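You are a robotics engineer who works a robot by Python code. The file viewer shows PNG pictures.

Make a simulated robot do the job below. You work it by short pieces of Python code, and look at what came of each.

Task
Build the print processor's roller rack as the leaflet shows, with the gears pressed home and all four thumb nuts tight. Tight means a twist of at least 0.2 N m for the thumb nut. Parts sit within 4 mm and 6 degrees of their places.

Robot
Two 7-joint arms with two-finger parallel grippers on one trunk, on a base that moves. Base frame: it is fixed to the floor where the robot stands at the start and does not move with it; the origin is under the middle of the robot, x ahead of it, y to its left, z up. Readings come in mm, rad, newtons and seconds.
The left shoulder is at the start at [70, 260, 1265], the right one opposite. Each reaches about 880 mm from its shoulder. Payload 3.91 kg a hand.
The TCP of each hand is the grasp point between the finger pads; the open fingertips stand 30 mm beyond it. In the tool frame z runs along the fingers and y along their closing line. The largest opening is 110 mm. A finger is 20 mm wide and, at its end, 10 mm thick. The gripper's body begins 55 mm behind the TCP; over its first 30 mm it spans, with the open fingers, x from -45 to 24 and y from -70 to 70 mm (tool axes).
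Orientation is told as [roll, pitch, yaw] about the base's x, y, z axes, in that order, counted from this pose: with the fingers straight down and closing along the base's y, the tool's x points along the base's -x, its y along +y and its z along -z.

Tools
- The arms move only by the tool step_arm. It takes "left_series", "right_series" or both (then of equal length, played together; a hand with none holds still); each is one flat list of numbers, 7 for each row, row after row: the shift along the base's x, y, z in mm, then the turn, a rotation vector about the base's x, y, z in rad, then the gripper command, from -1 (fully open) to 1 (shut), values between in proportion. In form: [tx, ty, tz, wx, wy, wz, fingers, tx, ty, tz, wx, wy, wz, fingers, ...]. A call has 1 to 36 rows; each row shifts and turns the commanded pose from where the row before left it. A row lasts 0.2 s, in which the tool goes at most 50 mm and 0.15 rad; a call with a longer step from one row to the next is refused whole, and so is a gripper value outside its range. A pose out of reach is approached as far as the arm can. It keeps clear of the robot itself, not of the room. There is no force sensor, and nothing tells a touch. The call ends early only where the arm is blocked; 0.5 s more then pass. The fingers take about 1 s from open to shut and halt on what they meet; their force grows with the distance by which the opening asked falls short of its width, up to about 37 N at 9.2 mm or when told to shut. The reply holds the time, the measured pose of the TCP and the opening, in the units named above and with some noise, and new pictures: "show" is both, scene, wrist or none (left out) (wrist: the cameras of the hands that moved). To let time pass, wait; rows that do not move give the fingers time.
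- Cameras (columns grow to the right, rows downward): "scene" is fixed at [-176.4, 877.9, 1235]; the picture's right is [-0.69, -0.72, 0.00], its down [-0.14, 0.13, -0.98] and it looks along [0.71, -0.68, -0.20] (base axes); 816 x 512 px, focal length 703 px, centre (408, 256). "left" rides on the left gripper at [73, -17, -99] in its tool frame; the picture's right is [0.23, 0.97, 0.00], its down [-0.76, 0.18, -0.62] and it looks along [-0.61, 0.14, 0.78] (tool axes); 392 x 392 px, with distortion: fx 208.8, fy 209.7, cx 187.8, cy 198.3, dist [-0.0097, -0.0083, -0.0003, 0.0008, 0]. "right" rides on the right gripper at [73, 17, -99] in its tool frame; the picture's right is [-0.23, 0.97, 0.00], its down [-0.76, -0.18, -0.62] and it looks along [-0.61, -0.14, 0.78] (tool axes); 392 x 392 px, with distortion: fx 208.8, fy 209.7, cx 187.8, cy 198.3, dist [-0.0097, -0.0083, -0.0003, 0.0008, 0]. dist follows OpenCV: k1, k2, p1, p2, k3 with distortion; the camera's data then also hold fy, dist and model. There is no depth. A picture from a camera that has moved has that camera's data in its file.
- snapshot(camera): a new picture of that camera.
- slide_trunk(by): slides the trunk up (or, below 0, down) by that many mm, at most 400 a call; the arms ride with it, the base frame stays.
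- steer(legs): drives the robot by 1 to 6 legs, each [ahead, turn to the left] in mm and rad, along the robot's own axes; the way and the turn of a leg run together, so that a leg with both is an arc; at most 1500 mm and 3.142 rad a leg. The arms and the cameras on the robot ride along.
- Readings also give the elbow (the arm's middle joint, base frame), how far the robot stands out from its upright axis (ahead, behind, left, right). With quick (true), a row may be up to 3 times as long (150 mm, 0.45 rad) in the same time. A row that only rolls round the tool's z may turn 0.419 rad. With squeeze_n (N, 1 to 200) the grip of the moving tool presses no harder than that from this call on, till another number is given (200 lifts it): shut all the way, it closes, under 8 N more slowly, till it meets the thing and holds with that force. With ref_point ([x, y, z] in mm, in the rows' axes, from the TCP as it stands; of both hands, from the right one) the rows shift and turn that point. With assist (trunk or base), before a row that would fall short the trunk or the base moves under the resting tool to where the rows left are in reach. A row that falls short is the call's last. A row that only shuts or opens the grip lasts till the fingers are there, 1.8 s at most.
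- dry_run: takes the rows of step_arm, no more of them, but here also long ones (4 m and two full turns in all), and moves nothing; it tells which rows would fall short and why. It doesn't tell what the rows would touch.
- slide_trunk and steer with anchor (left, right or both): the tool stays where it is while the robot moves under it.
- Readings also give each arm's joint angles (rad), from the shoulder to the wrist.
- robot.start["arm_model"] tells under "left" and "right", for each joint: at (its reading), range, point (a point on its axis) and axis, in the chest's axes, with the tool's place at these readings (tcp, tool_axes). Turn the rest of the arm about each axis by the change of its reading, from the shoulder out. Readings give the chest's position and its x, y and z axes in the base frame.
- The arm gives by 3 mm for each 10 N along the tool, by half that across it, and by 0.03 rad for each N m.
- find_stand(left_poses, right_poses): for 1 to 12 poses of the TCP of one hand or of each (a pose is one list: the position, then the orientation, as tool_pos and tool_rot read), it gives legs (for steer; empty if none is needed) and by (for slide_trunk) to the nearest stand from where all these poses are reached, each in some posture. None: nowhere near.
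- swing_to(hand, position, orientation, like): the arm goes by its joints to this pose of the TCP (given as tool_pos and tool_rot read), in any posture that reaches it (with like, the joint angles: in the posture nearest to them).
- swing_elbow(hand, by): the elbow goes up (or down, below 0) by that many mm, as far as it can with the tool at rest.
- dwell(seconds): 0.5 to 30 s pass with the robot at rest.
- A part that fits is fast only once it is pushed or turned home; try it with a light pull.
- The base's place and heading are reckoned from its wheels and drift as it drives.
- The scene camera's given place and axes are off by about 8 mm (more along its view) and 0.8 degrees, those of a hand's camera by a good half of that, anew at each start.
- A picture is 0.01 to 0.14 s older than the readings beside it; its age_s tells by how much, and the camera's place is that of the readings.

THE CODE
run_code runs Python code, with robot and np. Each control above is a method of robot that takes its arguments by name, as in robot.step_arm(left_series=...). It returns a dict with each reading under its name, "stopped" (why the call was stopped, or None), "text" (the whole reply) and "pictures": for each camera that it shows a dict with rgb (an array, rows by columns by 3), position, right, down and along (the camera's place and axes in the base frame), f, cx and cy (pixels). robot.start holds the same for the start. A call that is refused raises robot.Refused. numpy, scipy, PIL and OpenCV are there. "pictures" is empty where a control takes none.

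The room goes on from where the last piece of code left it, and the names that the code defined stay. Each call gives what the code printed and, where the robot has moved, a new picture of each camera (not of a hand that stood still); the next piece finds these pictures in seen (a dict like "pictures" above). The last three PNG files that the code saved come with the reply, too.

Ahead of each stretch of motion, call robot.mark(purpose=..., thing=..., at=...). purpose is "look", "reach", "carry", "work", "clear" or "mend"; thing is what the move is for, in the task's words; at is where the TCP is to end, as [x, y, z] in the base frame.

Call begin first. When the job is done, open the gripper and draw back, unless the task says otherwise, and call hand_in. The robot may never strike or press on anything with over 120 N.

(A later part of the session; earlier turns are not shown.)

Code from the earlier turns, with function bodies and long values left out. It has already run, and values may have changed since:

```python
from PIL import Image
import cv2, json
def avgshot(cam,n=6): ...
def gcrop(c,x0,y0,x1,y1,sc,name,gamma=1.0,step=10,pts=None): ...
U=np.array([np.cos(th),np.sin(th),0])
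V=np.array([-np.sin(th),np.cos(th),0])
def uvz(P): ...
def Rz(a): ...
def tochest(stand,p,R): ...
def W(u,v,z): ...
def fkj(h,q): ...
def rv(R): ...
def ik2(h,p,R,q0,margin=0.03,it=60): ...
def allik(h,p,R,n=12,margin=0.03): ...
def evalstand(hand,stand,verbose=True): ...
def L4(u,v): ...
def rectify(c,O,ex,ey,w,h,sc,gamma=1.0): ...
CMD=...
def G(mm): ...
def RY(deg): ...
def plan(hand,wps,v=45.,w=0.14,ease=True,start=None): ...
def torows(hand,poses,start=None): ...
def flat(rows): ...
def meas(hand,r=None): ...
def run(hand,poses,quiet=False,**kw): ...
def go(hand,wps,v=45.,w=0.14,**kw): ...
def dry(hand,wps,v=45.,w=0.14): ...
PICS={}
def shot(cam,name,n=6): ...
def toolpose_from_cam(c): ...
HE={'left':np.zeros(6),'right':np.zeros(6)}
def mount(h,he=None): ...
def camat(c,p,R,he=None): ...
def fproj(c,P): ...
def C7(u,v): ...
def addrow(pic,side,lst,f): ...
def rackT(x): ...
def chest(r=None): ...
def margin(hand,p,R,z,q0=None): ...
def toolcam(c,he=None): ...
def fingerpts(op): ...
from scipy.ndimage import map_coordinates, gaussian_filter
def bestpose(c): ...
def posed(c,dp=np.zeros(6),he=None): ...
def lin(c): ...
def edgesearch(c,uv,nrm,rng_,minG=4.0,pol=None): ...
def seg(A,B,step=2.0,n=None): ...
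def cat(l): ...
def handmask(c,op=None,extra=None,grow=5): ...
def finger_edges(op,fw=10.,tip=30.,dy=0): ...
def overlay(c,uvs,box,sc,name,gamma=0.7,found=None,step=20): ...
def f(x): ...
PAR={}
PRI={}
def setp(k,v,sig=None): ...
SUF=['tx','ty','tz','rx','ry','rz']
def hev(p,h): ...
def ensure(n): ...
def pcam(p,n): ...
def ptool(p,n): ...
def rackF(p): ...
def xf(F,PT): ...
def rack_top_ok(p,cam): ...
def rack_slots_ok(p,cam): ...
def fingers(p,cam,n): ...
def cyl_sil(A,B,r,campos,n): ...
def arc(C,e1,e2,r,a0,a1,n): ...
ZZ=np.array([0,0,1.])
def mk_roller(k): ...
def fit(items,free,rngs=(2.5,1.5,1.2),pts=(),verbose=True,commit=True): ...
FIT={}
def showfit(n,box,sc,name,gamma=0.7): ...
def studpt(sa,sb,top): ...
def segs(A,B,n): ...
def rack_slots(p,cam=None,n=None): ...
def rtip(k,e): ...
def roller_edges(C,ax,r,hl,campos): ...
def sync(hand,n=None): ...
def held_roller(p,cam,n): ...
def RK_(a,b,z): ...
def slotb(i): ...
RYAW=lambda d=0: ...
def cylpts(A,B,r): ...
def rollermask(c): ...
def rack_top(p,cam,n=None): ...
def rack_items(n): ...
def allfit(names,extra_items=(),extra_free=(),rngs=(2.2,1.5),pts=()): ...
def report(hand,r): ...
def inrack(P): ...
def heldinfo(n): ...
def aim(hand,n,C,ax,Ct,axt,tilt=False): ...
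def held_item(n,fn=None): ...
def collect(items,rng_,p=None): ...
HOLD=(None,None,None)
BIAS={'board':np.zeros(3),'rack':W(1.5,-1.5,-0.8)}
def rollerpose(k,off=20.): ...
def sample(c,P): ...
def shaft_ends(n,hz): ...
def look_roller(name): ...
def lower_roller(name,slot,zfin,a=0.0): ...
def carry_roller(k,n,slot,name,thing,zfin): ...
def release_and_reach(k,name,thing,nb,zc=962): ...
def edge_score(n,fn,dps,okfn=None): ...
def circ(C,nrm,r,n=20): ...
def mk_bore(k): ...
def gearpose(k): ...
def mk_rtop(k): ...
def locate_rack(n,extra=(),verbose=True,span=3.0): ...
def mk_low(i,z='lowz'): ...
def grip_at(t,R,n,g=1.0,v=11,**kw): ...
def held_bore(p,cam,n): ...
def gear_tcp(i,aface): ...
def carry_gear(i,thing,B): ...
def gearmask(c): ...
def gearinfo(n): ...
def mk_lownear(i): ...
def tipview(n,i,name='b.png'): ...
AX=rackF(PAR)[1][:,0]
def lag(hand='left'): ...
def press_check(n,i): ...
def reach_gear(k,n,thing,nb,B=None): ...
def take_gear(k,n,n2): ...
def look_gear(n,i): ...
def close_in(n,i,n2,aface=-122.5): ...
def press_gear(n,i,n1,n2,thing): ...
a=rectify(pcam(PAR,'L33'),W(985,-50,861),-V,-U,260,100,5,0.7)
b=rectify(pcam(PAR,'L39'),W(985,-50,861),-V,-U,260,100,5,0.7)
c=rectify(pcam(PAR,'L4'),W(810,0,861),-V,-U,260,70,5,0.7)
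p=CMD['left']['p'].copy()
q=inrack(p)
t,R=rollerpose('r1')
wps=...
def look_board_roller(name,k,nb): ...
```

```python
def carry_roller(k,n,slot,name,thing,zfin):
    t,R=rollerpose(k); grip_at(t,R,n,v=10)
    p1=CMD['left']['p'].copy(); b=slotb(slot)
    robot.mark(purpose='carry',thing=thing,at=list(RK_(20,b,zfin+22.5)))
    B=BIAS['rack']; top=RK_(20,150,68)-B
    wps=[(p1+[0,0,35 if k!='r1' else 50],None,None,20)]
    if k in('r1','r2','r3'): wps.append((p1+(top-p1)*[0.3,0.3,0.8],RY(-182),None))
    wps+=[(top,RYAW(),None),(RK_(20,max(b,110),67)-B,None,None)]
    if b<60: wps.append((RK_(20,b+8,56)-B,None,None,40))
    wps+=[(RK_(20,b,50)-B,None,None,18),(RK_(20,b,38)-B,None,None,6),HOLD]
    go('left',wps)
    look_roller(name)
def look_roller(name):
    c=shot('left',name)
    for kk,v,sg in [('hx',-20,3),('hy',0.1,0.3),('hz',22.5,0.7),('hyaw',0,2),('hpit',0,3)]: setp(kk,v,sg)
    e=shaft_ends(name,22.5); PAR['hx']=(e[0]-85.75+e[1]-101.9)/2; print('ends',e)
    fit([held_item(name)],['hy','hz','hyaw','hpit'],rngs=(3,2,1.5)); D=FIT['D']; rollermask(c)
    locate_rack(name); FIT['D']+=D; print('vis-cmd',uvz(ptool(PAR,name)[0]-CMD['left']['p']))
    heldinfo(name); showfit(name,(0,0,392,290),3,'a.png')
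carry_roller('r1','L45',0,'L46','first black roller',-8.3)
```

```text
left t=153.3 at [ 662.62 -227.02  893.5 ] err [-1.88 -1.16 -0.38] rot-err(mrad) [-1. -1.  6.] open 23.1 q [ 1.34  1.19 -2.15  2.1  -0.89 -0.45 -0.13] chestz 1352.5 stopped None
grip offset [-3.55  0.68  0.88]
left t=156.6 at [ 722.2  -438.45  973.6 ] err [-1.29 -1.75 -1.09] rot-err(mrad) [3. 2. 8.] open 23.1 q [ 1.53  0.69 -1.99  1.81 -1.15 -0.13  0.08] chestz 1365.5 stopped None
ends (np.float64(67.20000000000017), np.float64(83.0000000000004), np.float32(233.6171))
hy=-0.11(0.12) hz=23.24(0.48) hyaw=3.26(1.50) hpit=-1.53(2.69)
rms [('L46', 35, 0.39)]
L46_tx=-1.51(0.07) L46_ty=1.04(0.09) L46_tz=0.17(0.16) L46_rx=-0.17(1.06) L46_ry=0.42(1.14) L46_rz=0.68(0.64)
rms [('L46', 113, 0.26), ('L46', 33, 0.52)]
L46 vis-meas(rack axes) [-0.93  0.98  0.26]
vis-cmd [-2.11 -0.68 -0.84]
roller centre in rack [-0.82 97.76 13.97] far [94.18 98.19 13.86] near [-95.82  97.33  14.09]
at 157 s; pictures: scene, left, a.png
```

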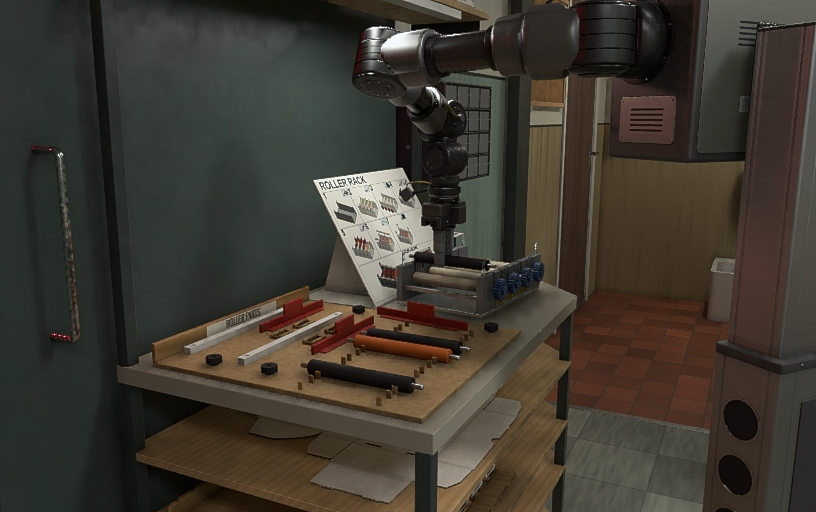

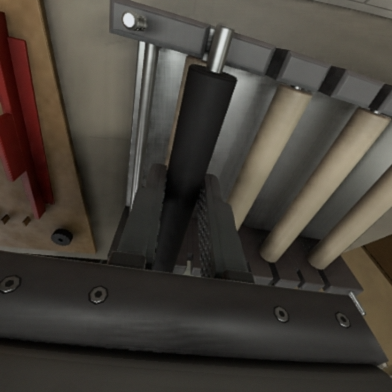

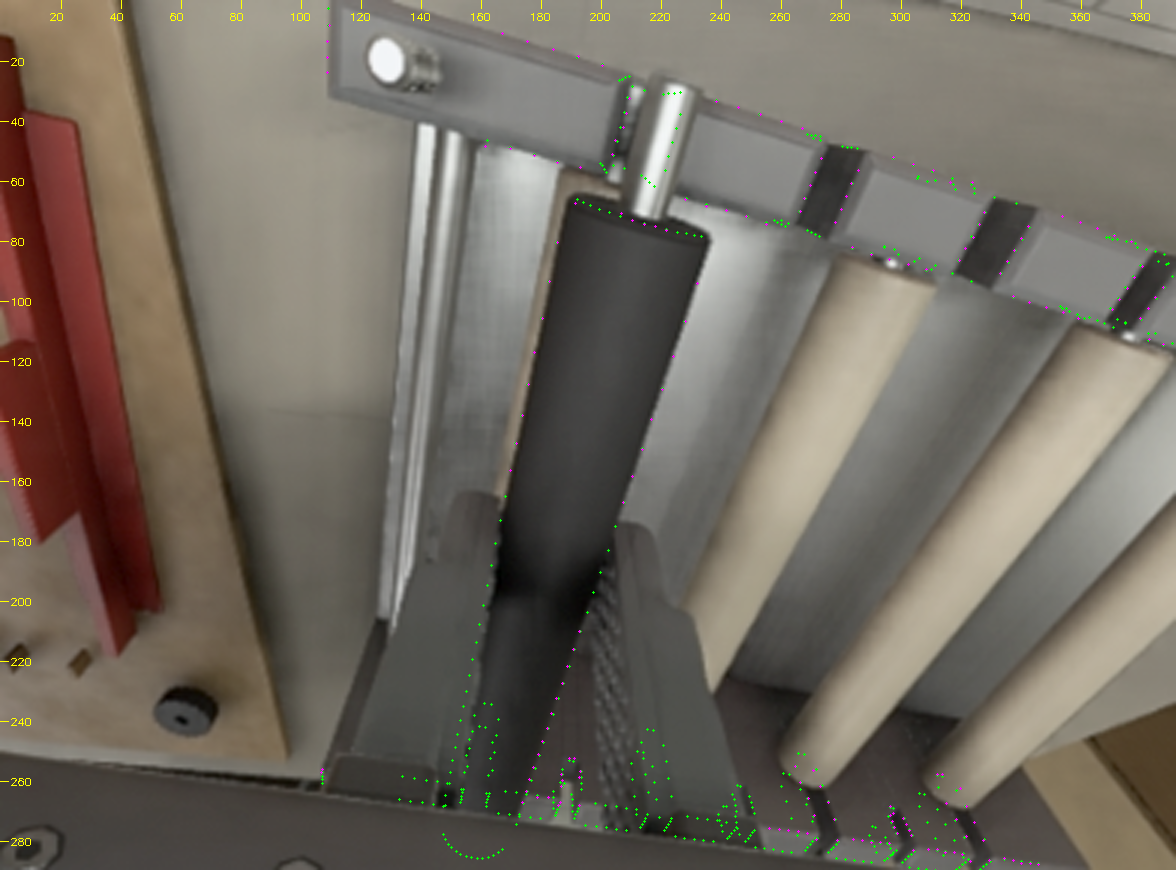

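```python
def release_and_reach(k,name,thing,nb,zc=984):
    p=CMD['left']['p'].copy()
    robot.mark(purpose='clear',thing='placed roller',at=list(np.r_[p[:2],zc]))
    go('left',[(None,None,G(36)),(np.r_[p[:2],zc],None,None,20)],quiet=True)
    t,R=rollerpose(k)
    robot.mark(purpose='reach',thing=thing,at=list(t))
    t=t-BIAS['board']; dr=(p-t)[:2]/np.linalg.norm((p-t)[:2])
    go('left',[(RK_(20,140,zc-936),None,None),(np.r_[t[:2]+dr*45,955],R,None),(np.r_[t[:2]+dr*10,942],None,None,22),(t+[0,0,30],None,None,11),HOLD] if inrack(p)[1]<60 else
       [(np.r_[p[:2]-dr*40,zc],None,None),(np.r_[t[:2]+dr*45,955],R,None),(np.r_[t[:2]+dr*10,942],None,None,22),(t+[0,0,30],None,None,11),HOLD])
    look_board_roller(name,k,nb)
lower_roller('L46',0,-8.0,a=-0.2)
BIAS['board']=W(-1,-0.5,-1); BIAS['rack']=W(-1,-0.7,-0.8)
release_and_reach('r3','L47','second black roller',['r4'])
gcrop(avgshot('scene'),385,225,550,320,8,'b.png',0.6,10)
```

```text
roller centre in rack [-0.82 97.76 13.97] far [94.18 98.19 13.86] near [-95.82  97.33  14.09]
left t=157.8 at [ 724.73 -435.86  952.4 ] err [ 0.54  0.09 -0.32] rot-err(mrad) [ 1. -1.  5.] open 23.1 q [ 1.49  0.68 -2.    1.76 -1.11 -0.15  0.04] chestz 1365.5 stopped None
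roller by readings [ 2.45 99.73 -7.56]
left t=161.5 at [ 665.27 -136.68  924.  ] err [-1.14 -0.36  0.16] rot-err(mrad) [-0.  1.  5.] open 36.3 q [ 1.31  1.48 -2.09  2.12 -0.88 -0.39 -0.41] chestz 1365.5 stopped None
L47_tx=0.02(0.60) L47_ty=0.03(0.60) L47_tz=0.31(0.26) L47_rx=-0.14(1.48) L47_ry=0.26(1.43) L47_rz=-0.02(1.50) r3u=645.34(0.62) r3v=-135.56(0.61) r3yaw=0.39(0.12) r4u=643.67(0.61) r4v=-89.96(0.62) r4yaw=0.30(0.16)
rms [('L47', 80, 0.21), ('L47', 51, 0.19)]
vis-cmd [-0.87 -1.31  0.71]
at 162 s; pictures: scene, left, a.png, b.png
```

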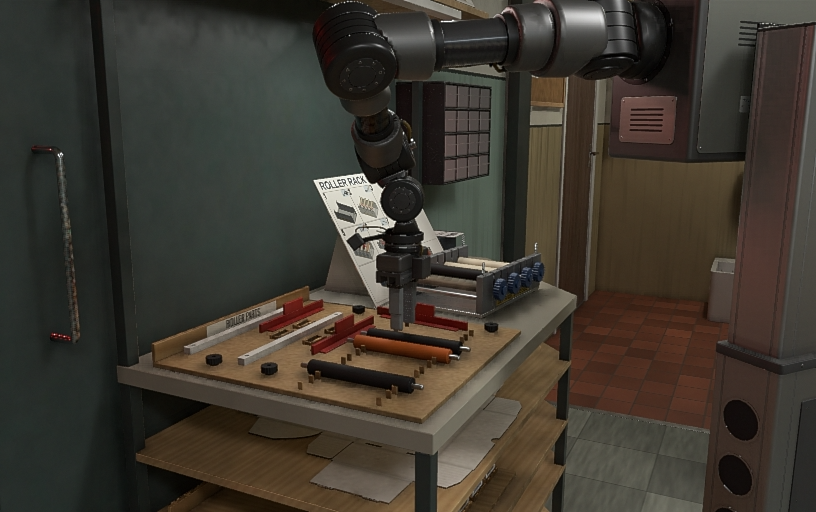

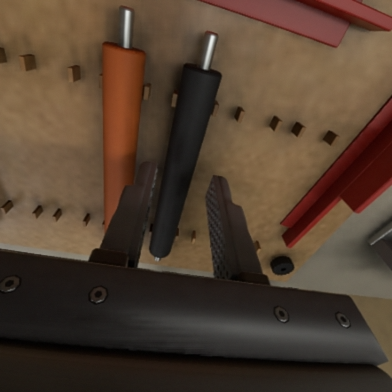

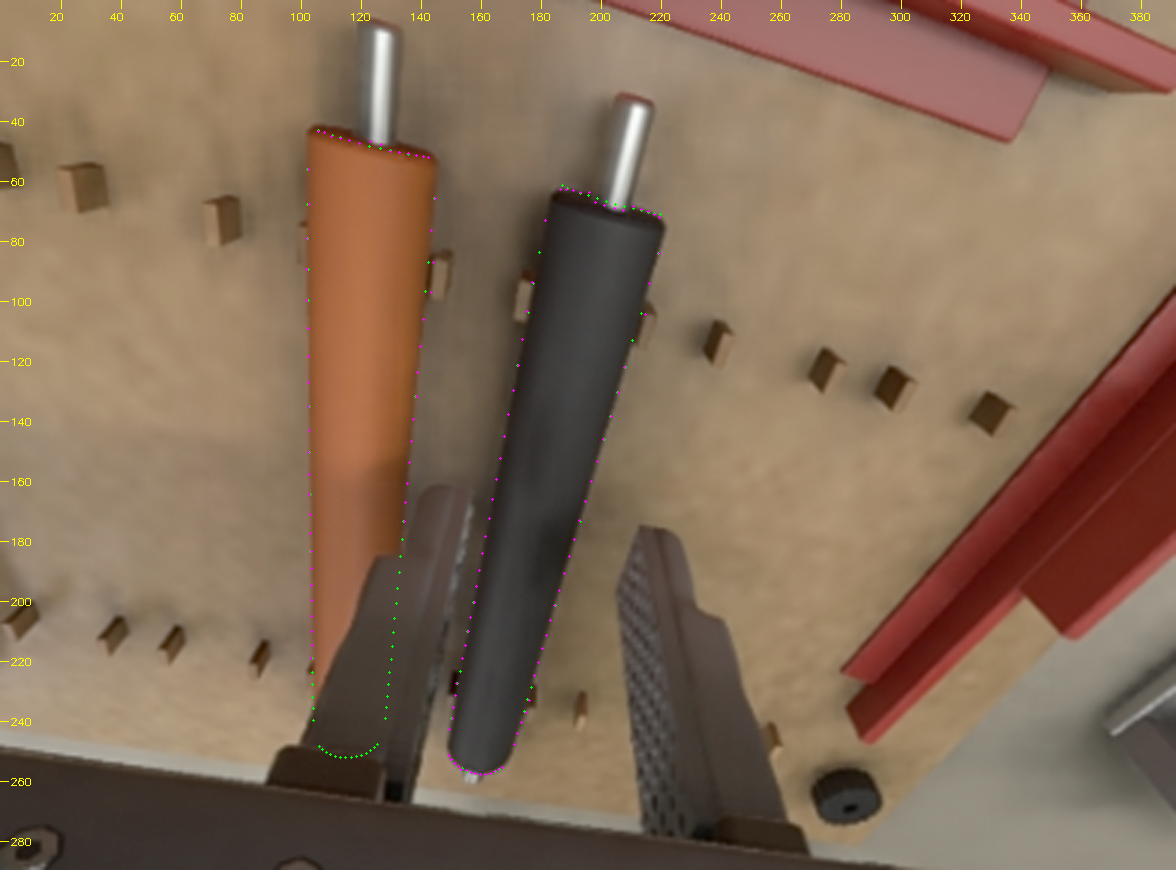

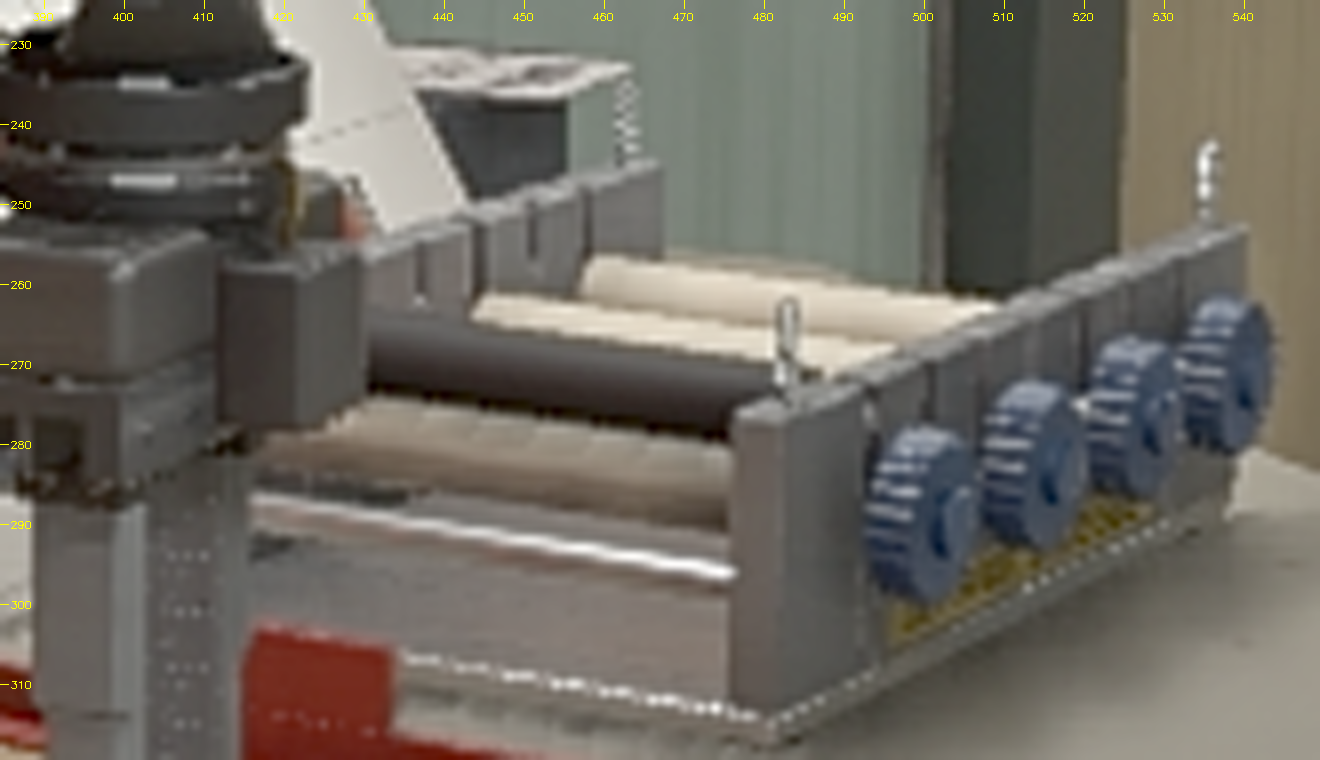

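```python
carry_roller('r3','L47',1,'L48','second black roller',-8.3)
```

```text
left t=163.9 at [ 665.84 -135.71  891.8 ] err [-0.49 -2.32  0.48] rot-err(mrad) [-2.  1.  5.] open 23.0 q [ 1.25  1.44 -2.13  2.05 -0.76 -0.4  -0.46] chestz 1359.8 stopped None
grip offset [ 0.76 -1.25 -0.49]
left t=167.6 at [ 715.96 -502.37  975.4 ] err [-1.68 -0.96 -0.09] rot-err(mrad) [ 1. -4.  3.] open 23.0 q [ 1.53  0.54 -1.93  1.68 -1.19 -0.08  0.12] chestz 1356.5 stopped None
ends (np.float64(63.40000000000012), np.float64(79.70000000000036), np.float32(239.3312))
hy=0.04(0.12) hz=22.43(0.48) hyaw=2.01(1.45) hpit=-1.24(2.72)
rms [('L48', 36, 0.38)]
L48_tx=0.05(0.07) L48_ty=0.43(0.09) L48_tz=0.20(0.11) L48_rx=-0.68(1.04) L48_ry=1.20(0.93) L48_rz=0.50(0.63)
rms [('L48', 131, 0.41), ('L48', 18, 0.48)]
L48 vis-meas(rack axes) [0.18 0.77 0.66]
vis-cmd [-1.43 -0.21  0.57]
roller centre in rack [-2.74 33.19 16.92] far [92.26 33.44 17.09] near [-97.74  32.93  16.75]
at 168 s; pictures: scene, left, a.png
```

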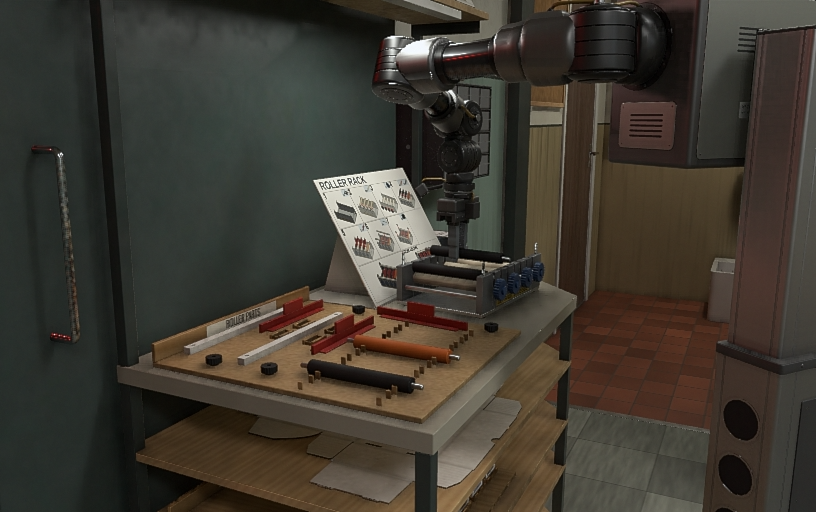

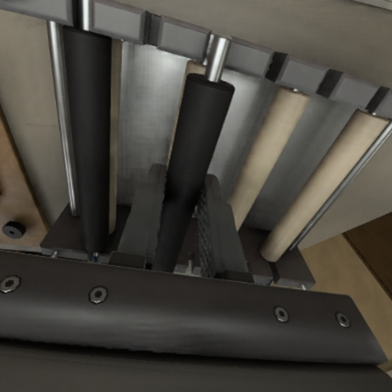

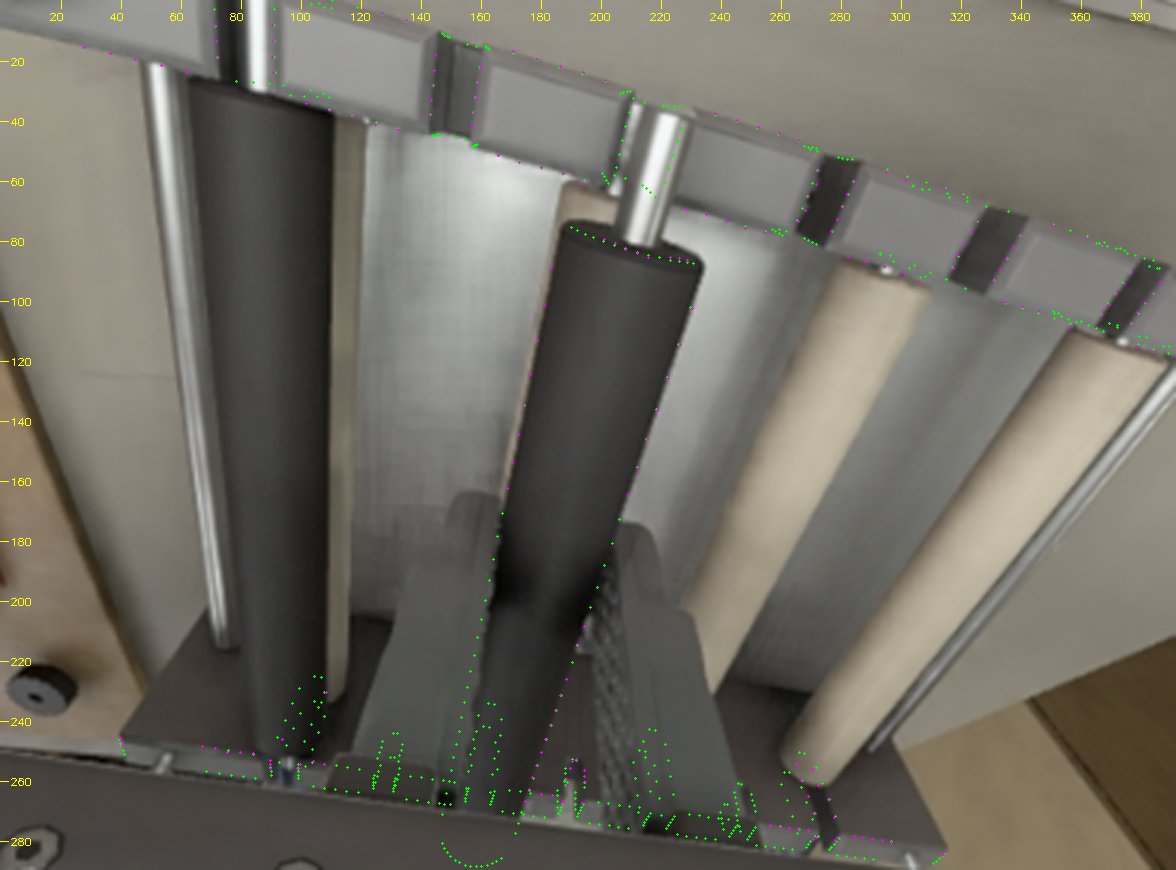

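```python
lower_roller('L48',1,-8.0,a=-0.4)
release_and_reach('r7','L49','third black roller',['r4'])
if np.abs(uvz(meas('left')[0]-rollerpose('r7')[0])[:2]).max()>5: raise RuntimeError('check')
carry_roller('r7','L49',2,'L50','third black roller',-8.3)
```

```text
roller centre in rack [-2.74 33.19 16.92] far [92.26 33.44 17.09] near [-97.74  32.93  16.75]
left t=169.1 at [ 719.14 -502.99  950.9 ] err [-0.79 -0.98  0.33] rot-err(mrad) [-0. -3.  6.] open 23.0 q [ 1.48  0.52 -1.94  1.62 -1.16 -0.1   0.08] chestz 1356.5 stopped None
roller by readings [ 0.37 32.16 -8.29]
left t=174.0 at [663.88  47.19 923.1 ] err [ 0.26 -1.41 -0.74] rot-err(mrad) [-5.  3.  3.] open 36.1 q [ 1.44  1.91 -2.18  1.85 -0.85 -0.14 -1.03] chestz 1351.5 stopped None
L49_tx=-0.01(0.52) L49_ty=-0.07(0.58) L49_tz=0.24(0.24) L49_rx=-0.30(1.32) L49_ry=0.06(1.43) L49_rz=0.04(1.44) r7u=642.77(0.53) r7v=48.55(0.60) r7yaw=0.32(0.11) r4u=643.41(0.58) r4v=-88.48(0.68) r4yaw=0.28(0.21)
rms [('L49', 84, 0.13), ('L49', 52, 0.16)]
vis-cmd [-0.54 -1.59  0.52]
left t=176.4 at [659.95  49.26 892.3 ] err [-1.77 -1.73  0.81] rot-err(mrad) [-5.  3.  2.] open 23.0 q [ 1.37  1.8  -2.35  1.78 -0.61 -0.12 -1.01] chestz 1360.8 stopped None
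grip offset [-3.62  0.42  0.72]
left t=181.1 at [ 709.67 -567.02  974.4 ] err [-1.12 -0.19 -1.09] rot-err(mrad) [2. 2. 5.] open 22.9 q [ 1.53  0.36 -1.93  1.48 -1.19 -0.01  0.12] chestz 1355.1 stopped None
ends (np.float64(67.40000000000018), np.float64(83.5000000000004), np.float32(230.57109))
hy=0.13(0.13) hz=22.29(0.51) hyaw=0.85(1.69) hpit=0.05(2.86)
rms [('L50', 25, 0.33)]
L50_tx=-0.25(0.06) L50_ty=0.08(0.09) L50_tz=0.71(0.12) L50_rx=0.24(1.28) L50_ry=1.52(0.90) L50_rz=1.18(0.57)
rms [('L50', 122, 0.34), ('L50', 20, 0.46)]
L50 vis-meas(rack axes) [-0.09 -1.52  0.41]
vis-cmd [-1.38 -1.69 -0.68]
roller centre in rack [  1.29 -34.1   15.88] far [ 96.29 -33.58  15.61] near [-93.7  -34.62  16.14]
at 181 s; pictures: scene, left, a.png
```

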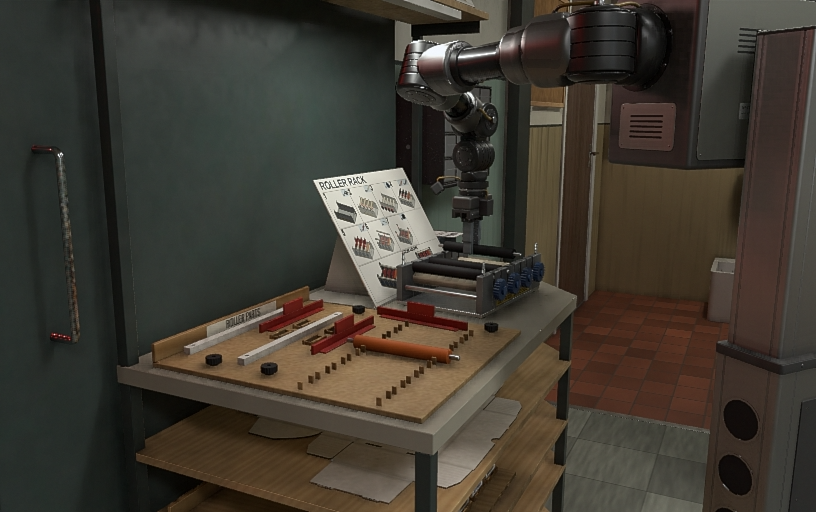

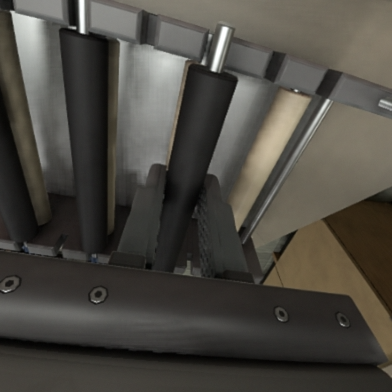

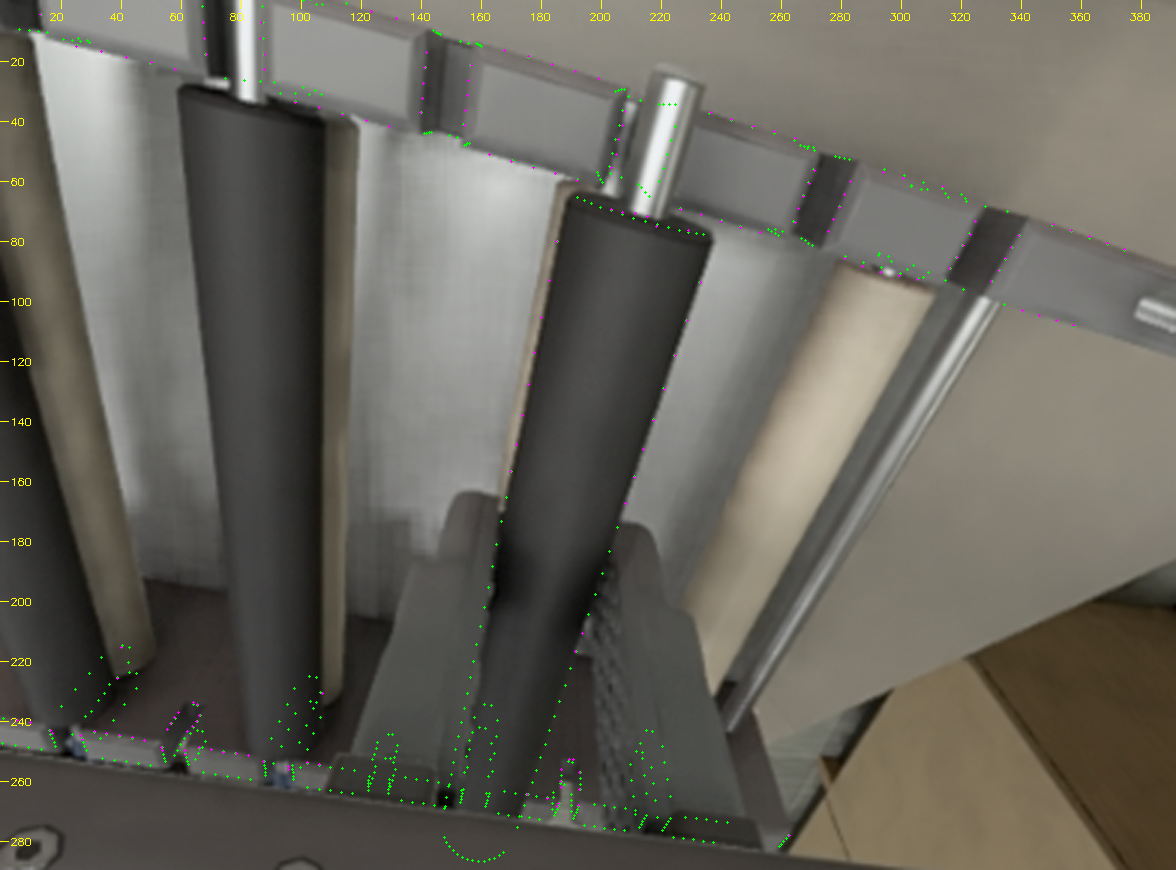

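```python
lower_roller('L50',2,-8.0,a=-0.6)
release_and_reach('r4','L51','orange roller',[])
if np.abs(uvz(meas('left')[0]-rollerpose('r4')[0])[:2]).max()>5: raise RuntimeError('check')
carry_roller('r4','L51',3,'L52','orange roller',-8.3)
```

```text
roller centre in rack [  1.29 -34.1   15.88] far [ 96.29 -33.58  15.61] near [-93.7  -34.62  16.14]
left t=182.5 at [ 710.92 -567.37  953.2 ] err [ 1.9  -1.85  1.58] rot-err(mrad) [1. 4. 7.] open 22.9 q [ 1.49  0.35 -1.95  1.45 -1.16 -0.03  0.09] chestz 1353.9 stopped None
roller by readings [  2.65 -32.76  -5.71]
left t=187.1 at [664.16 -88.28 922.1 ] err [-0.25 -0.39 -1.74] rot-err(mrad) [-1. -0. -1.] open 36.0 q [ 1.28  1.61 -2.08  2.08 -0.83 -0.34 -0.58] chestz 1360.4 stopped None
L51_tx=0.01(0.60) L51_ty=0.02(0.60) L51_tz=0.95(0.28) L51_rx=-0.26(1.49) L51_ry=0.69(1.44) L51_rz=-0.01(1.50) r4u=644.29(0.62) r4v=-88.98(0.61) r4yaw=0.33(0.12)
rms [('L51', 84, 0.27)]
vis-cmd [-0.94 -0.02 -0.9 ]
left t=189.5 at [664.71 -90.29 892.  ] err [-1.51 -0.32 -0.44] rot-err(mrad) [-2.  3.  8.] open 23.0 q [ 1.22  1.54 -2.13  2.01 -0.71 -0.35 -0.6 ] chestz 1360.4 stopped None
grip offset [-0.28 -1.05  0.  ]
left t=193.9 at [ 702.74 -633.99  977.8 ] err [-1.2  -1.75  2.31] rot-err(mrad) [-3. -4.  4.] open 23.0 q [ 1.5   0.18 -1.91  1.22 -1.22  0.04  0.05] chestz 1361.7 stopped None
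ends (np.float64(63.700000000000124), np.float64(79.60000000000035), np.float32(238.59813))
hy=0.03(0.12) hz=23.42(0.43) hyaw=3.54(1.55) hpit=0.24(2.54)
rms [('L52', 42, 0.42)]
L52_tx=0.21(0.08) L52_ty=-0.87(0.12) L52_tz=-0.09(0.22) L52_rx=0.47(1.41) L52_ry=0.91(1.22) L52_rz=0.19(0.86)
rms [('L52', 87, 0.41), ('L52', 11, 1.57)]
L52 vis-meas(rack axes) [-0.16 -1.29  0.09]
vis-cmd [-1.49 -3.01  2.39]
roller centre in rack [  -2.38 -101.21   17.73] far [  92.62 -101.07   17.89] near [ -97.38 -101.35   17.57]
at 194 s; pictures: scene, left, a.png
```

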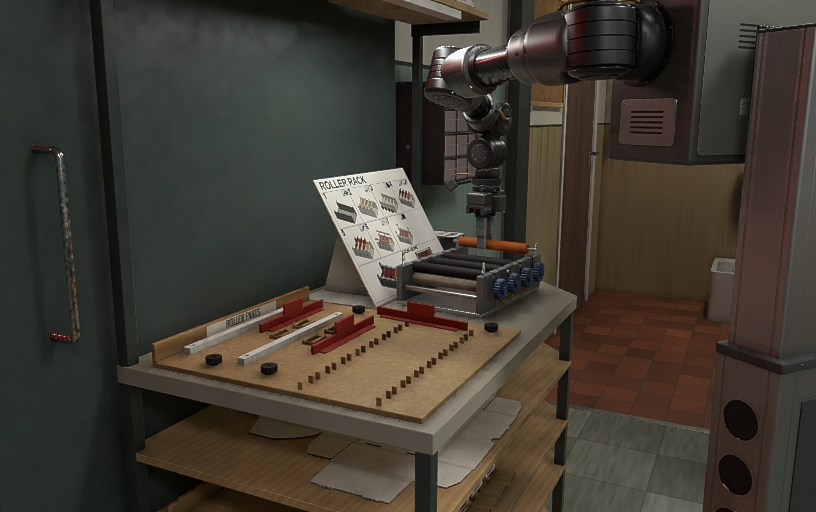

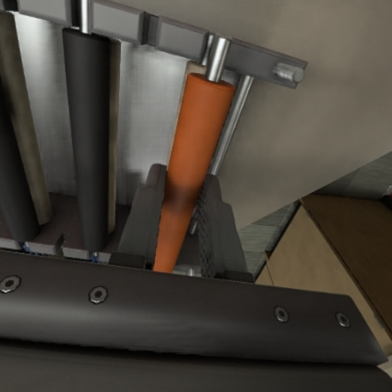

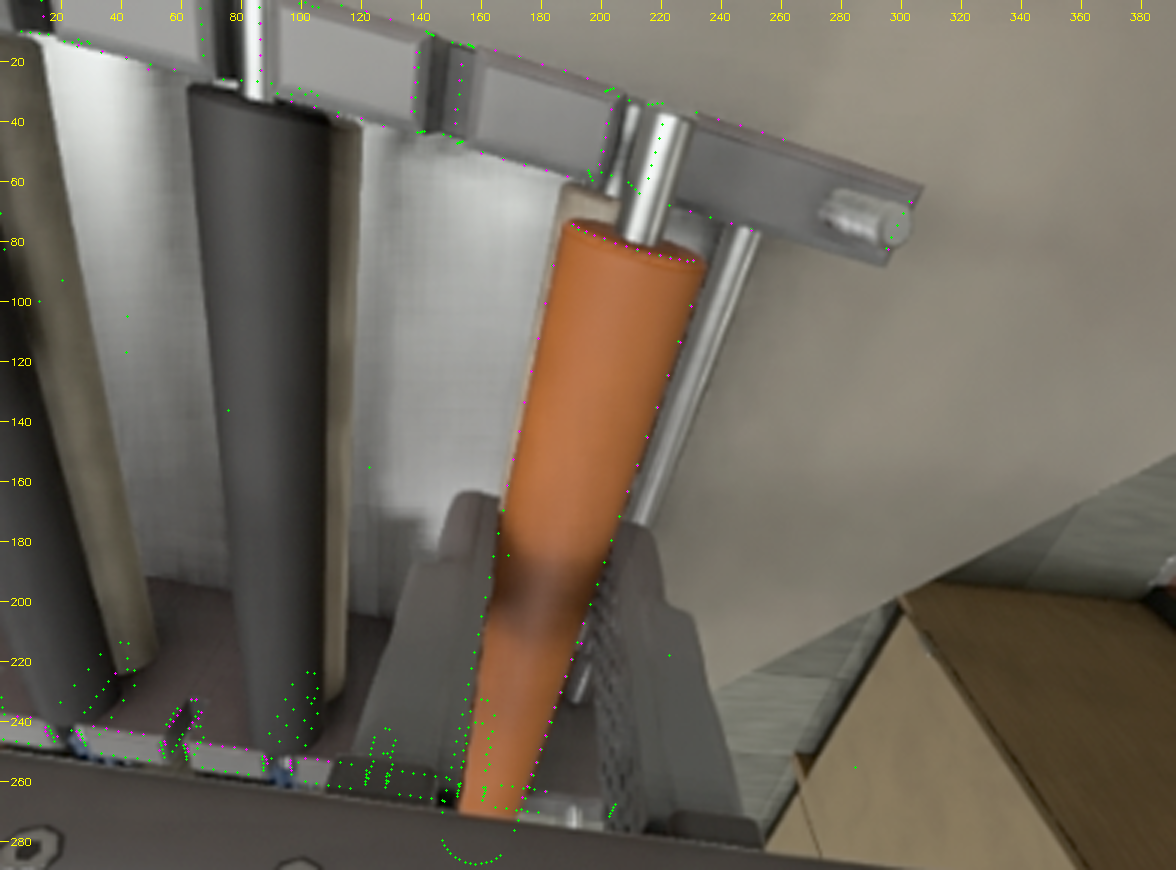

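```python
def rack_top_N(p):
    N=[];Pol=[]
    for sd in (1,-1):
        for j in range(8):
            for e in (-1,1): N.append([sd*e,0,0]);Pol.append(0)
        for i in range(7):
            for e in (1,-1): N.append([0,-e,0]);Pol.append(-1 if (i%2==1 or not DEEPFULL[i//2]) else 9)
        for e in (1,-1): N.append([0,e,0]);Pol.append(0)
    return np.repeat(np.array(N,float),5,0)@rackF(p)[1].T,np.repeat(Pol,5)
DEEPFULL=[True,True,True,False]
def imgsign(cam,P,N,nr):
    return np.sign(((fproj(cam,P+0.3*N)-fproj(cam,P))*nr).sum(1))
def edge_score(n,fn,dps,okfn=None):
    c=PICS[n]; im=gaussian_filter(lin(c),(0.7,0.7,0)); gy,gx=np.gradient(im,axis=(0,1)); m=c.get('mask'); m=handmask(c) if m is None else m
    out=[]; N,Pol=rack_top_N(PAR)
    for dp in dps:
        cam=posed(c,dp); P,T=fn(PAR,cam,n); uv=fproj(cam,P); t=fproj(cam,P+0.2*T)-uv; t/=np.linalg.norm(t,axis=1)[:,None]+1e-9; nr=np.c_[-t[:,1],t[:,0]]
        ok=((P-cam['position'])@cam['along']>0.55*np.linalg.norm(P-cam['position'],axis=1))&(uv>2).all(1)&(uv<389).all(1)&(Pol!=9)
        ok[ok]=~m[uv[ok,1].astype(int),uv[ok,0].astype(int)]
        sg=imgsign(cam,P[ok],N[ok],nr[ok])*Pol[ok]; u=uv[ok].astype(np.float32); q=nr[ok]
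        g=cv2.remap(gx,u[:,:1],u[:,1:],cv2.INTER_LINEAR)[:,0]*q[:,:1]+cv2.remap(gy,u[:,:1],u[:,1:],cv2.INTER_LINEAR)[:,0]*q[:,1:]
        sc=np.where(sg==0,np.sqrt((g**2).mean(1)),1.5*np.maximum(-3,g.mean(1)*sg)); out.append(np.minimum(sc,25).mean())
    return np.array(out)
def rack_items(n):
    N,Pol=rack_top_N(PAR)
    def oks(sgn):
        def f(p,cam):
            P,T=rack_top(p,cam); uv=fproj(cam,P); t=fproj(cam,P+0.2*T)-uv; nr=np.c_[-t[:,1],t[:,0]]
            return (Pol==-1)&(imgsign(cam,P,N,nr)*-1==sgn)
        return f
    return [(n,rack_top,dict(minG=3,ok=lambda p,cam:Pol==0)),(n,rack_top,dict(minG=3,ok=oks(1),pol=[1/3]*3,sig=0.45)),(n,rack_top,dict(minG=3,ok=oks(-1),pol=[-1/3]*3,sig=0.45))]
locate_rack('L52'); heldinfo('L52'); D=FIT['D']
for i in range(4): setp('uz%d'%i,-8.3,2)
fit([('L52',mk_low(2,'uz2'))],['uz2'],rngs=(3,2)); FIT['D']+=D
showfit('L52',(0,0,392,290),4,'a.png')
```

```text
L52_tx=0.27(0.09) L52_ty=-1.04(0.13) L52_tz=-0.19(0.25) L52_rx=0.45(1.43) L52_ry=1.59(1.35) L52_rz=0.30(1.06)
rms [('L52', 47, 0.31), ('L52', 7, 0.35), ('L52', 13, 1.03)]
L52 vis-meas(rack axes) [-0.14 -1.48 -0.01]
roller centre in rack [  -2.37 -101.39   17.65] far [  92.63 -101.24   17.75] near [ -97.37 -101.54   17.55]
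uz2=-12.62(0.21)
rms [('L52', 52, 0.92)]
at 194 s; pictures: a.png
```

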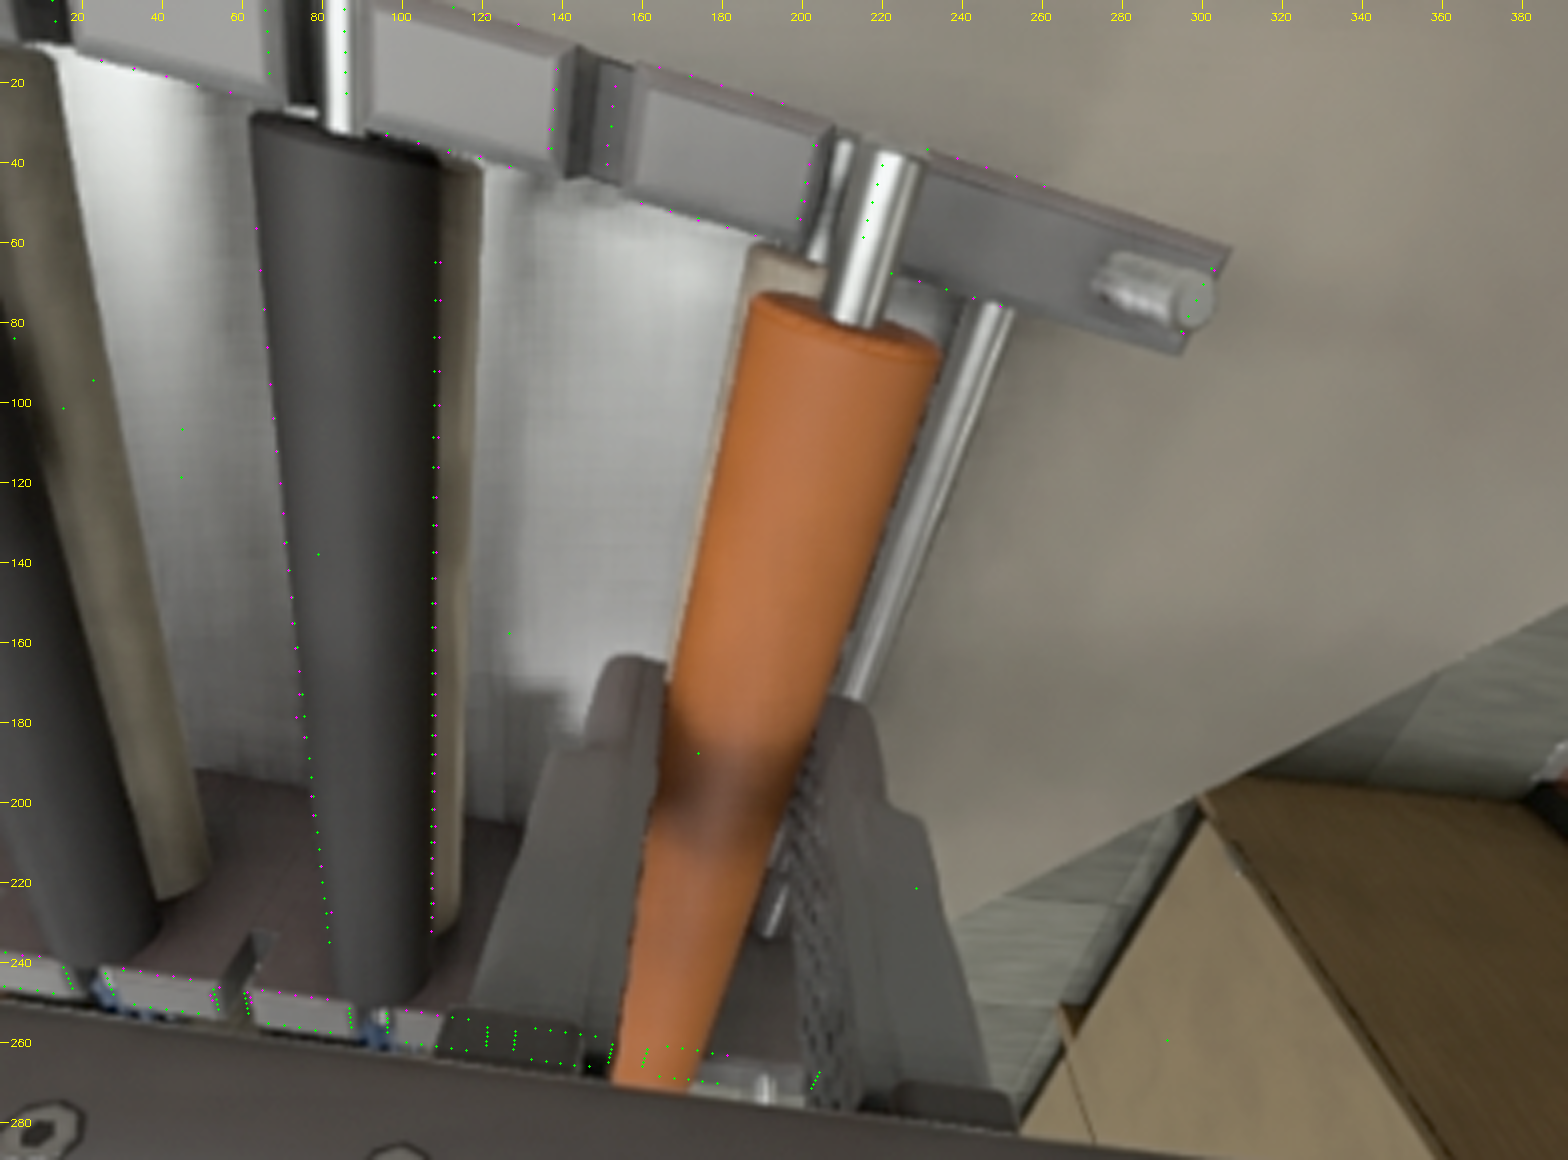

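```python
setp('zt',0.85,0.5); setp('cw',1.5,0.4); setp('studr',2.9,0.5); setp('sa',94.6,0.5)
def rack_edges(p,cam,n=None,full=False):
    pt=p['pitch']; bs=[(3-i)*pt/2 for i in range(7)]; ws=[p['wd'] if i%2==0 else p['ws'] for i in range(7)]
    lim=[p['hl']-24]+[x for b,w in zip(bs,ws) for x in (b+w/2+3,b-w/2-3)]+[-p['hl']+24]
    A=[];B=[];N=[];K=[]
    for sd in (1,-1):
        for j in range(8):
            for a,e in ((p['ai'],-1),(p['ao'],1)): A.append([sd*a,lim[2*j],0]);B.append([sd*a,lim[2*j+1],0]);N.append([sd*e,0,0]);K.append(-1)
        for i,(b,w) in enumerate(zip(bs,ws)):
            for e in (1,-1): A.append([sd*(p['ai']+2.5),b+e*w/2,0]);B.append([sd*(p['ao']-2.5),b+e*w/2,0]);N.append([0,-e,0]);K.append(i)
        for e in (1,-1): A.append([sd*(p['ai']+2.5),e*p['hl'],0]);B.append([sd*(p['ao']-2.5),e*p['hl'],0]);N.append([0,e,0]);K.append(7)
    P,T=segs(A,B,4); N=np.repeat(np.array(N,float),4,0); K=np.repeat(K,4)
    Pb=P+ZZ*(p['zt']-p['cw']); Pt=P+ZZ*p['zt']-N*p['cw']
    F=rackF(p); out=xf(F,(np.vstack([Pb,Pt]),np.vstack([T,T])))
    if not full: return out
    d=(cam['position']-F[0])@F[1]-P; t=(d*N).sum(1)/d[:,2]
    sep=np.linalg.norm(fproj(cam,out[0][:len(P)])-fproj(cam,out[0][len(P):]),axis=1)
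    okb=(t>-0.9)&((sep>1.9)|(t<0.4)); okt=(t<=-0.9)|(sep>1.9)
    return np.r_[okb,okt],np.r_[K,K]
def rack_ok(p,cam): return rack_edges(p,cam,full=True)[0]
def rack_items(n): return [(n,rack_edges,dict(minG=2.0,ok=rack_ok))]
def edge_score(n,fn,dps,cap=9):
    c=PICS[n]; im=gaussian_filter(lin(c),(0.5,0.5,0)); gy,gx=np.gradient(im,axis=(0,1)); m=c.get('mask'); m=handmask(c) if m is None else m
    cam=posed(c,np.zeros(6)); P,T=rack_edges(PAR,cam); ok,K=rack_edges(PAR,cam,full=True); uv=fproj(cam,P)
    ok=ok&((P-cam['position'])@cam['along']>0.6*np.linalg.norm(P-cam['position'],axis=1))&(uv>8).all(1)&(uv<383).all(1)
    ok[ok]=~m[uv[ok,1].astype(int),uv[ok,0].astype(int)]; P=P[ok];T=T[ok]; out=[]
    wgt=1/np.linalg.norm(P-cam['position'],axis=1); wgt/=wgt.sum()
    for dp in dps:
        cam=posed(c,dp); uv=fproj(cam,P); t=fproj(cam,P+0.2*T)-uv; t/=np.linalg.norm(t,axis=1)[:,None]+1e-9; u=uv.astype(np.float32)
        g=cv2.remap(gx,u[:,:1],u[:,1:],cv2.INTER_LINEAR)[:,0]*-t[:,1:]+cv2.remap(gy,u[:,:1],u[:,1:],cv2.INTER_LINEAR)[:,0]*t[:,:1]
        out.append(np.minimum(np.sqrt((g**2).mean(1)),cap)@wgt)
    return np.array(out)
def fit(items,free,rngs=(2.5,1.5,1.2),pts=(),verbose=True,commit=True):
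    for it in list(items)+list(pts):
        if PICS[it[0]]['cam']!='scene': ensure(it[0])
    p=dict(PAR); fr=[]
    for k in free: fr+=[k[:-1]+'_'+s_ for s_ in SUF] if k.endswith('*') else [k]
    own=[k.rsplit('_',1)[0] if k.rsplit('_',1)[0] in PICS else None for k in fr]
    groups=[[i] for i,o in enumerate(own) if o is None]+[g for g in ([i for i,o in enumerate(own) if o and fr[i].endswith('_'+s_)] for s_ in SUF) if g]
    for rg in rngs:
        D=[d for d in collect(items,rg,p) if len(d['idx'])]
        tag=np.array([d['n'] for d in D for _ in d['idx']]+[t[0] for t in pts for _ in (0,1)]); ne=sum(len(d['idx']) for d in D)
        def res(q):
            cams={}; r=[np.zeros(0)]
            for d in D:
                if d['n'] not in cams: cams[d['n']]=pcam(q,d['n'])
                cam=cams[d['n']]; P,_=d['fn'](q,cam,d['n']); r.append(((fproj(cam,P[d['idx']])-d['fd'])*d['nr']).sum(1)/d['sig'])
            for n,fn,uv,sg in pts:
                if n not in cams: cams[n]=pcam(q,n)
                r.append((fproj(cams[n],fn(q))[0]-uv)/sg)
            return np.concatenate(r)
        r0=res(p); J=np.zeros((len(r0),len(fr)))
        for g in groups:
            q=dict(p)
            for i in g: q[fr[i]]+=0.01
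            dr=(res(q)-r0)/0.01
            for i in g: J[:,i]=dr if own[i] is None else dr*(tag==own[i])
        x0=np.array([p[k] for k in fr]); pm=np.array([PRI.get(k,(p[k],1e3))[0] for k in fr]); ps=np.array([PRI.get(k,(0,1e3))[1] for k in fr]); dx=np.zeros(len(fr))
        for it in range(12):
            e=r0+J@dx; w=np.ones(len(e)); w[:ne]=1/(1+(e[:ne]/(0.8 if it>2 else 2.5))**2)
            Hs=J.T@(J*w[:,None])+np.diag(1/ps**2); dx=dx-np.linalg.solve(Hs,J.T@(w*e)+(x0+dx-pm)/ps**2)
        p.update(zip(fr,x0+dx))
    sd=np.sqrt(np.diag(np.linalg.inv(Hs)))
    if verbose:
        print(' '.join(f"{k}={p[k]:.2f}({s_:.2f})" for k,s_,o in zip(fr,sd,own) if o is None or len(fr)<25))
        e=res(p); k=0; out=[]
        for d in D: m=len(d['idx']); out.append((d['n'],m,round(float(np.median(np.abs(e[k:k+m]))*1.48*d['sig']),2))); k+=m
        print('rms',out[:40], 'pts',round(float(np.sqrt(np.mean(e[ne:]**2))),2) if len(pts) else '')
    if commit:
        PAR.update(p)
        for h in HE: HE[h]=hev(PAR,h)
    FIT['D']=collect(items,rngs[-1],p); FIT['p']=p
    return p
def locate_rack(n,extra=(),verbose=True,span=3.2):
    ensure(n); O,R=rackF(PAR)
    g=[(a,b,0) for a in np.arange(-2,2.1,0.4) for b in np.arange(-span,span+0.01,0.4)]
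    for it in range(2):
        dps=[np.r_[R@np.array(x),0,0,0] for x in g]
        sc=edge_score(n,None,dps)*np.exp(-0.008*(np.array(g)**2).sum(1)); k=int(sc.argmax()); dp=dps[k]; a,b,z=g[k]
        g=[(a+da,b+db,dz) for da in(-.6,-.3,0,.3,.6) for db in(-.3,0,.3) for dz in(-1,-.5,0,.5,1)]
    for k,v in zip(SUF,dp): PAR[n+'_'+k]=v
    for k in SUF[:3]: PRI[n+'_'+k]=(0,1.0)
    fit(rack_items(n)+list(extra),[n+'*'],rngs=(1.4,1.2),verbose=verbose)
    print(n,'vis-meas(rack axes)',(ptool(PAR,n)[0]-PICS[n]['meas'][0])@R)
RP=['L9','L10','L12','L15','L17','L18','L22','L23','L26','L29','L32','L35','L38','L41','L44','L46','L48','L50','L52']
for n in RP: locate_rack(n,verbose=False)
showfit('L52',(0,0,392,290),4,'a.png')
```

```text
L9 vis-meas(rack axes) [-0.41  0.07  0.57]
L10 vis-meas(rack axes) [-1.22 -0.42 -0.48]
L12 vis-meas(rack axes) [ 0.38 -0.65 -0.09]
L15 vis-meas(rack axes) [-0.82  0.85  0.35]
L17 vis-meas(rack axes) [-0.82  0.56  0.19]
L18 vis-meas(rack axes) [0.75 1.23 0.67]
L22 vis-meas(rack axes) [ 0.26 -0.49 -1.15]
L23 vis-meas(rack axes) [0.29 0.69 1.01]
L26 vis-meas(rack axes) [ 1.13 -0.37  0.55]
L29 vis-meas(rack axes) [ 0.73  0.5  -0.52]
L32 vis-meas(rack axes) [ 0.07 -0.01 -0.87]
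L35 vis-meas(rack axes) [ 1.48 -0.84 -0.69]
L38 vis-meas(rack axes) [-0.24 -0.49 -0.15]
L41 vis-meas(rack axes) [-0.95  0.33 -0.07]
L44 vis-meas(rack axes) [-0.04  0.54  0.88]
L46 vis-meas(rack axes) [ 0.14  0.91 -0.2 ]
L48 vis-meas(rack axes) [-0.01  0.79  0.24]
L50 vis-meas(rack axes) [-0.29 -1.31  0.13]
L52 vis-meas(rack axes) [-0.24  0.4  -0.31]
at 194 s; pictures: a.png
```

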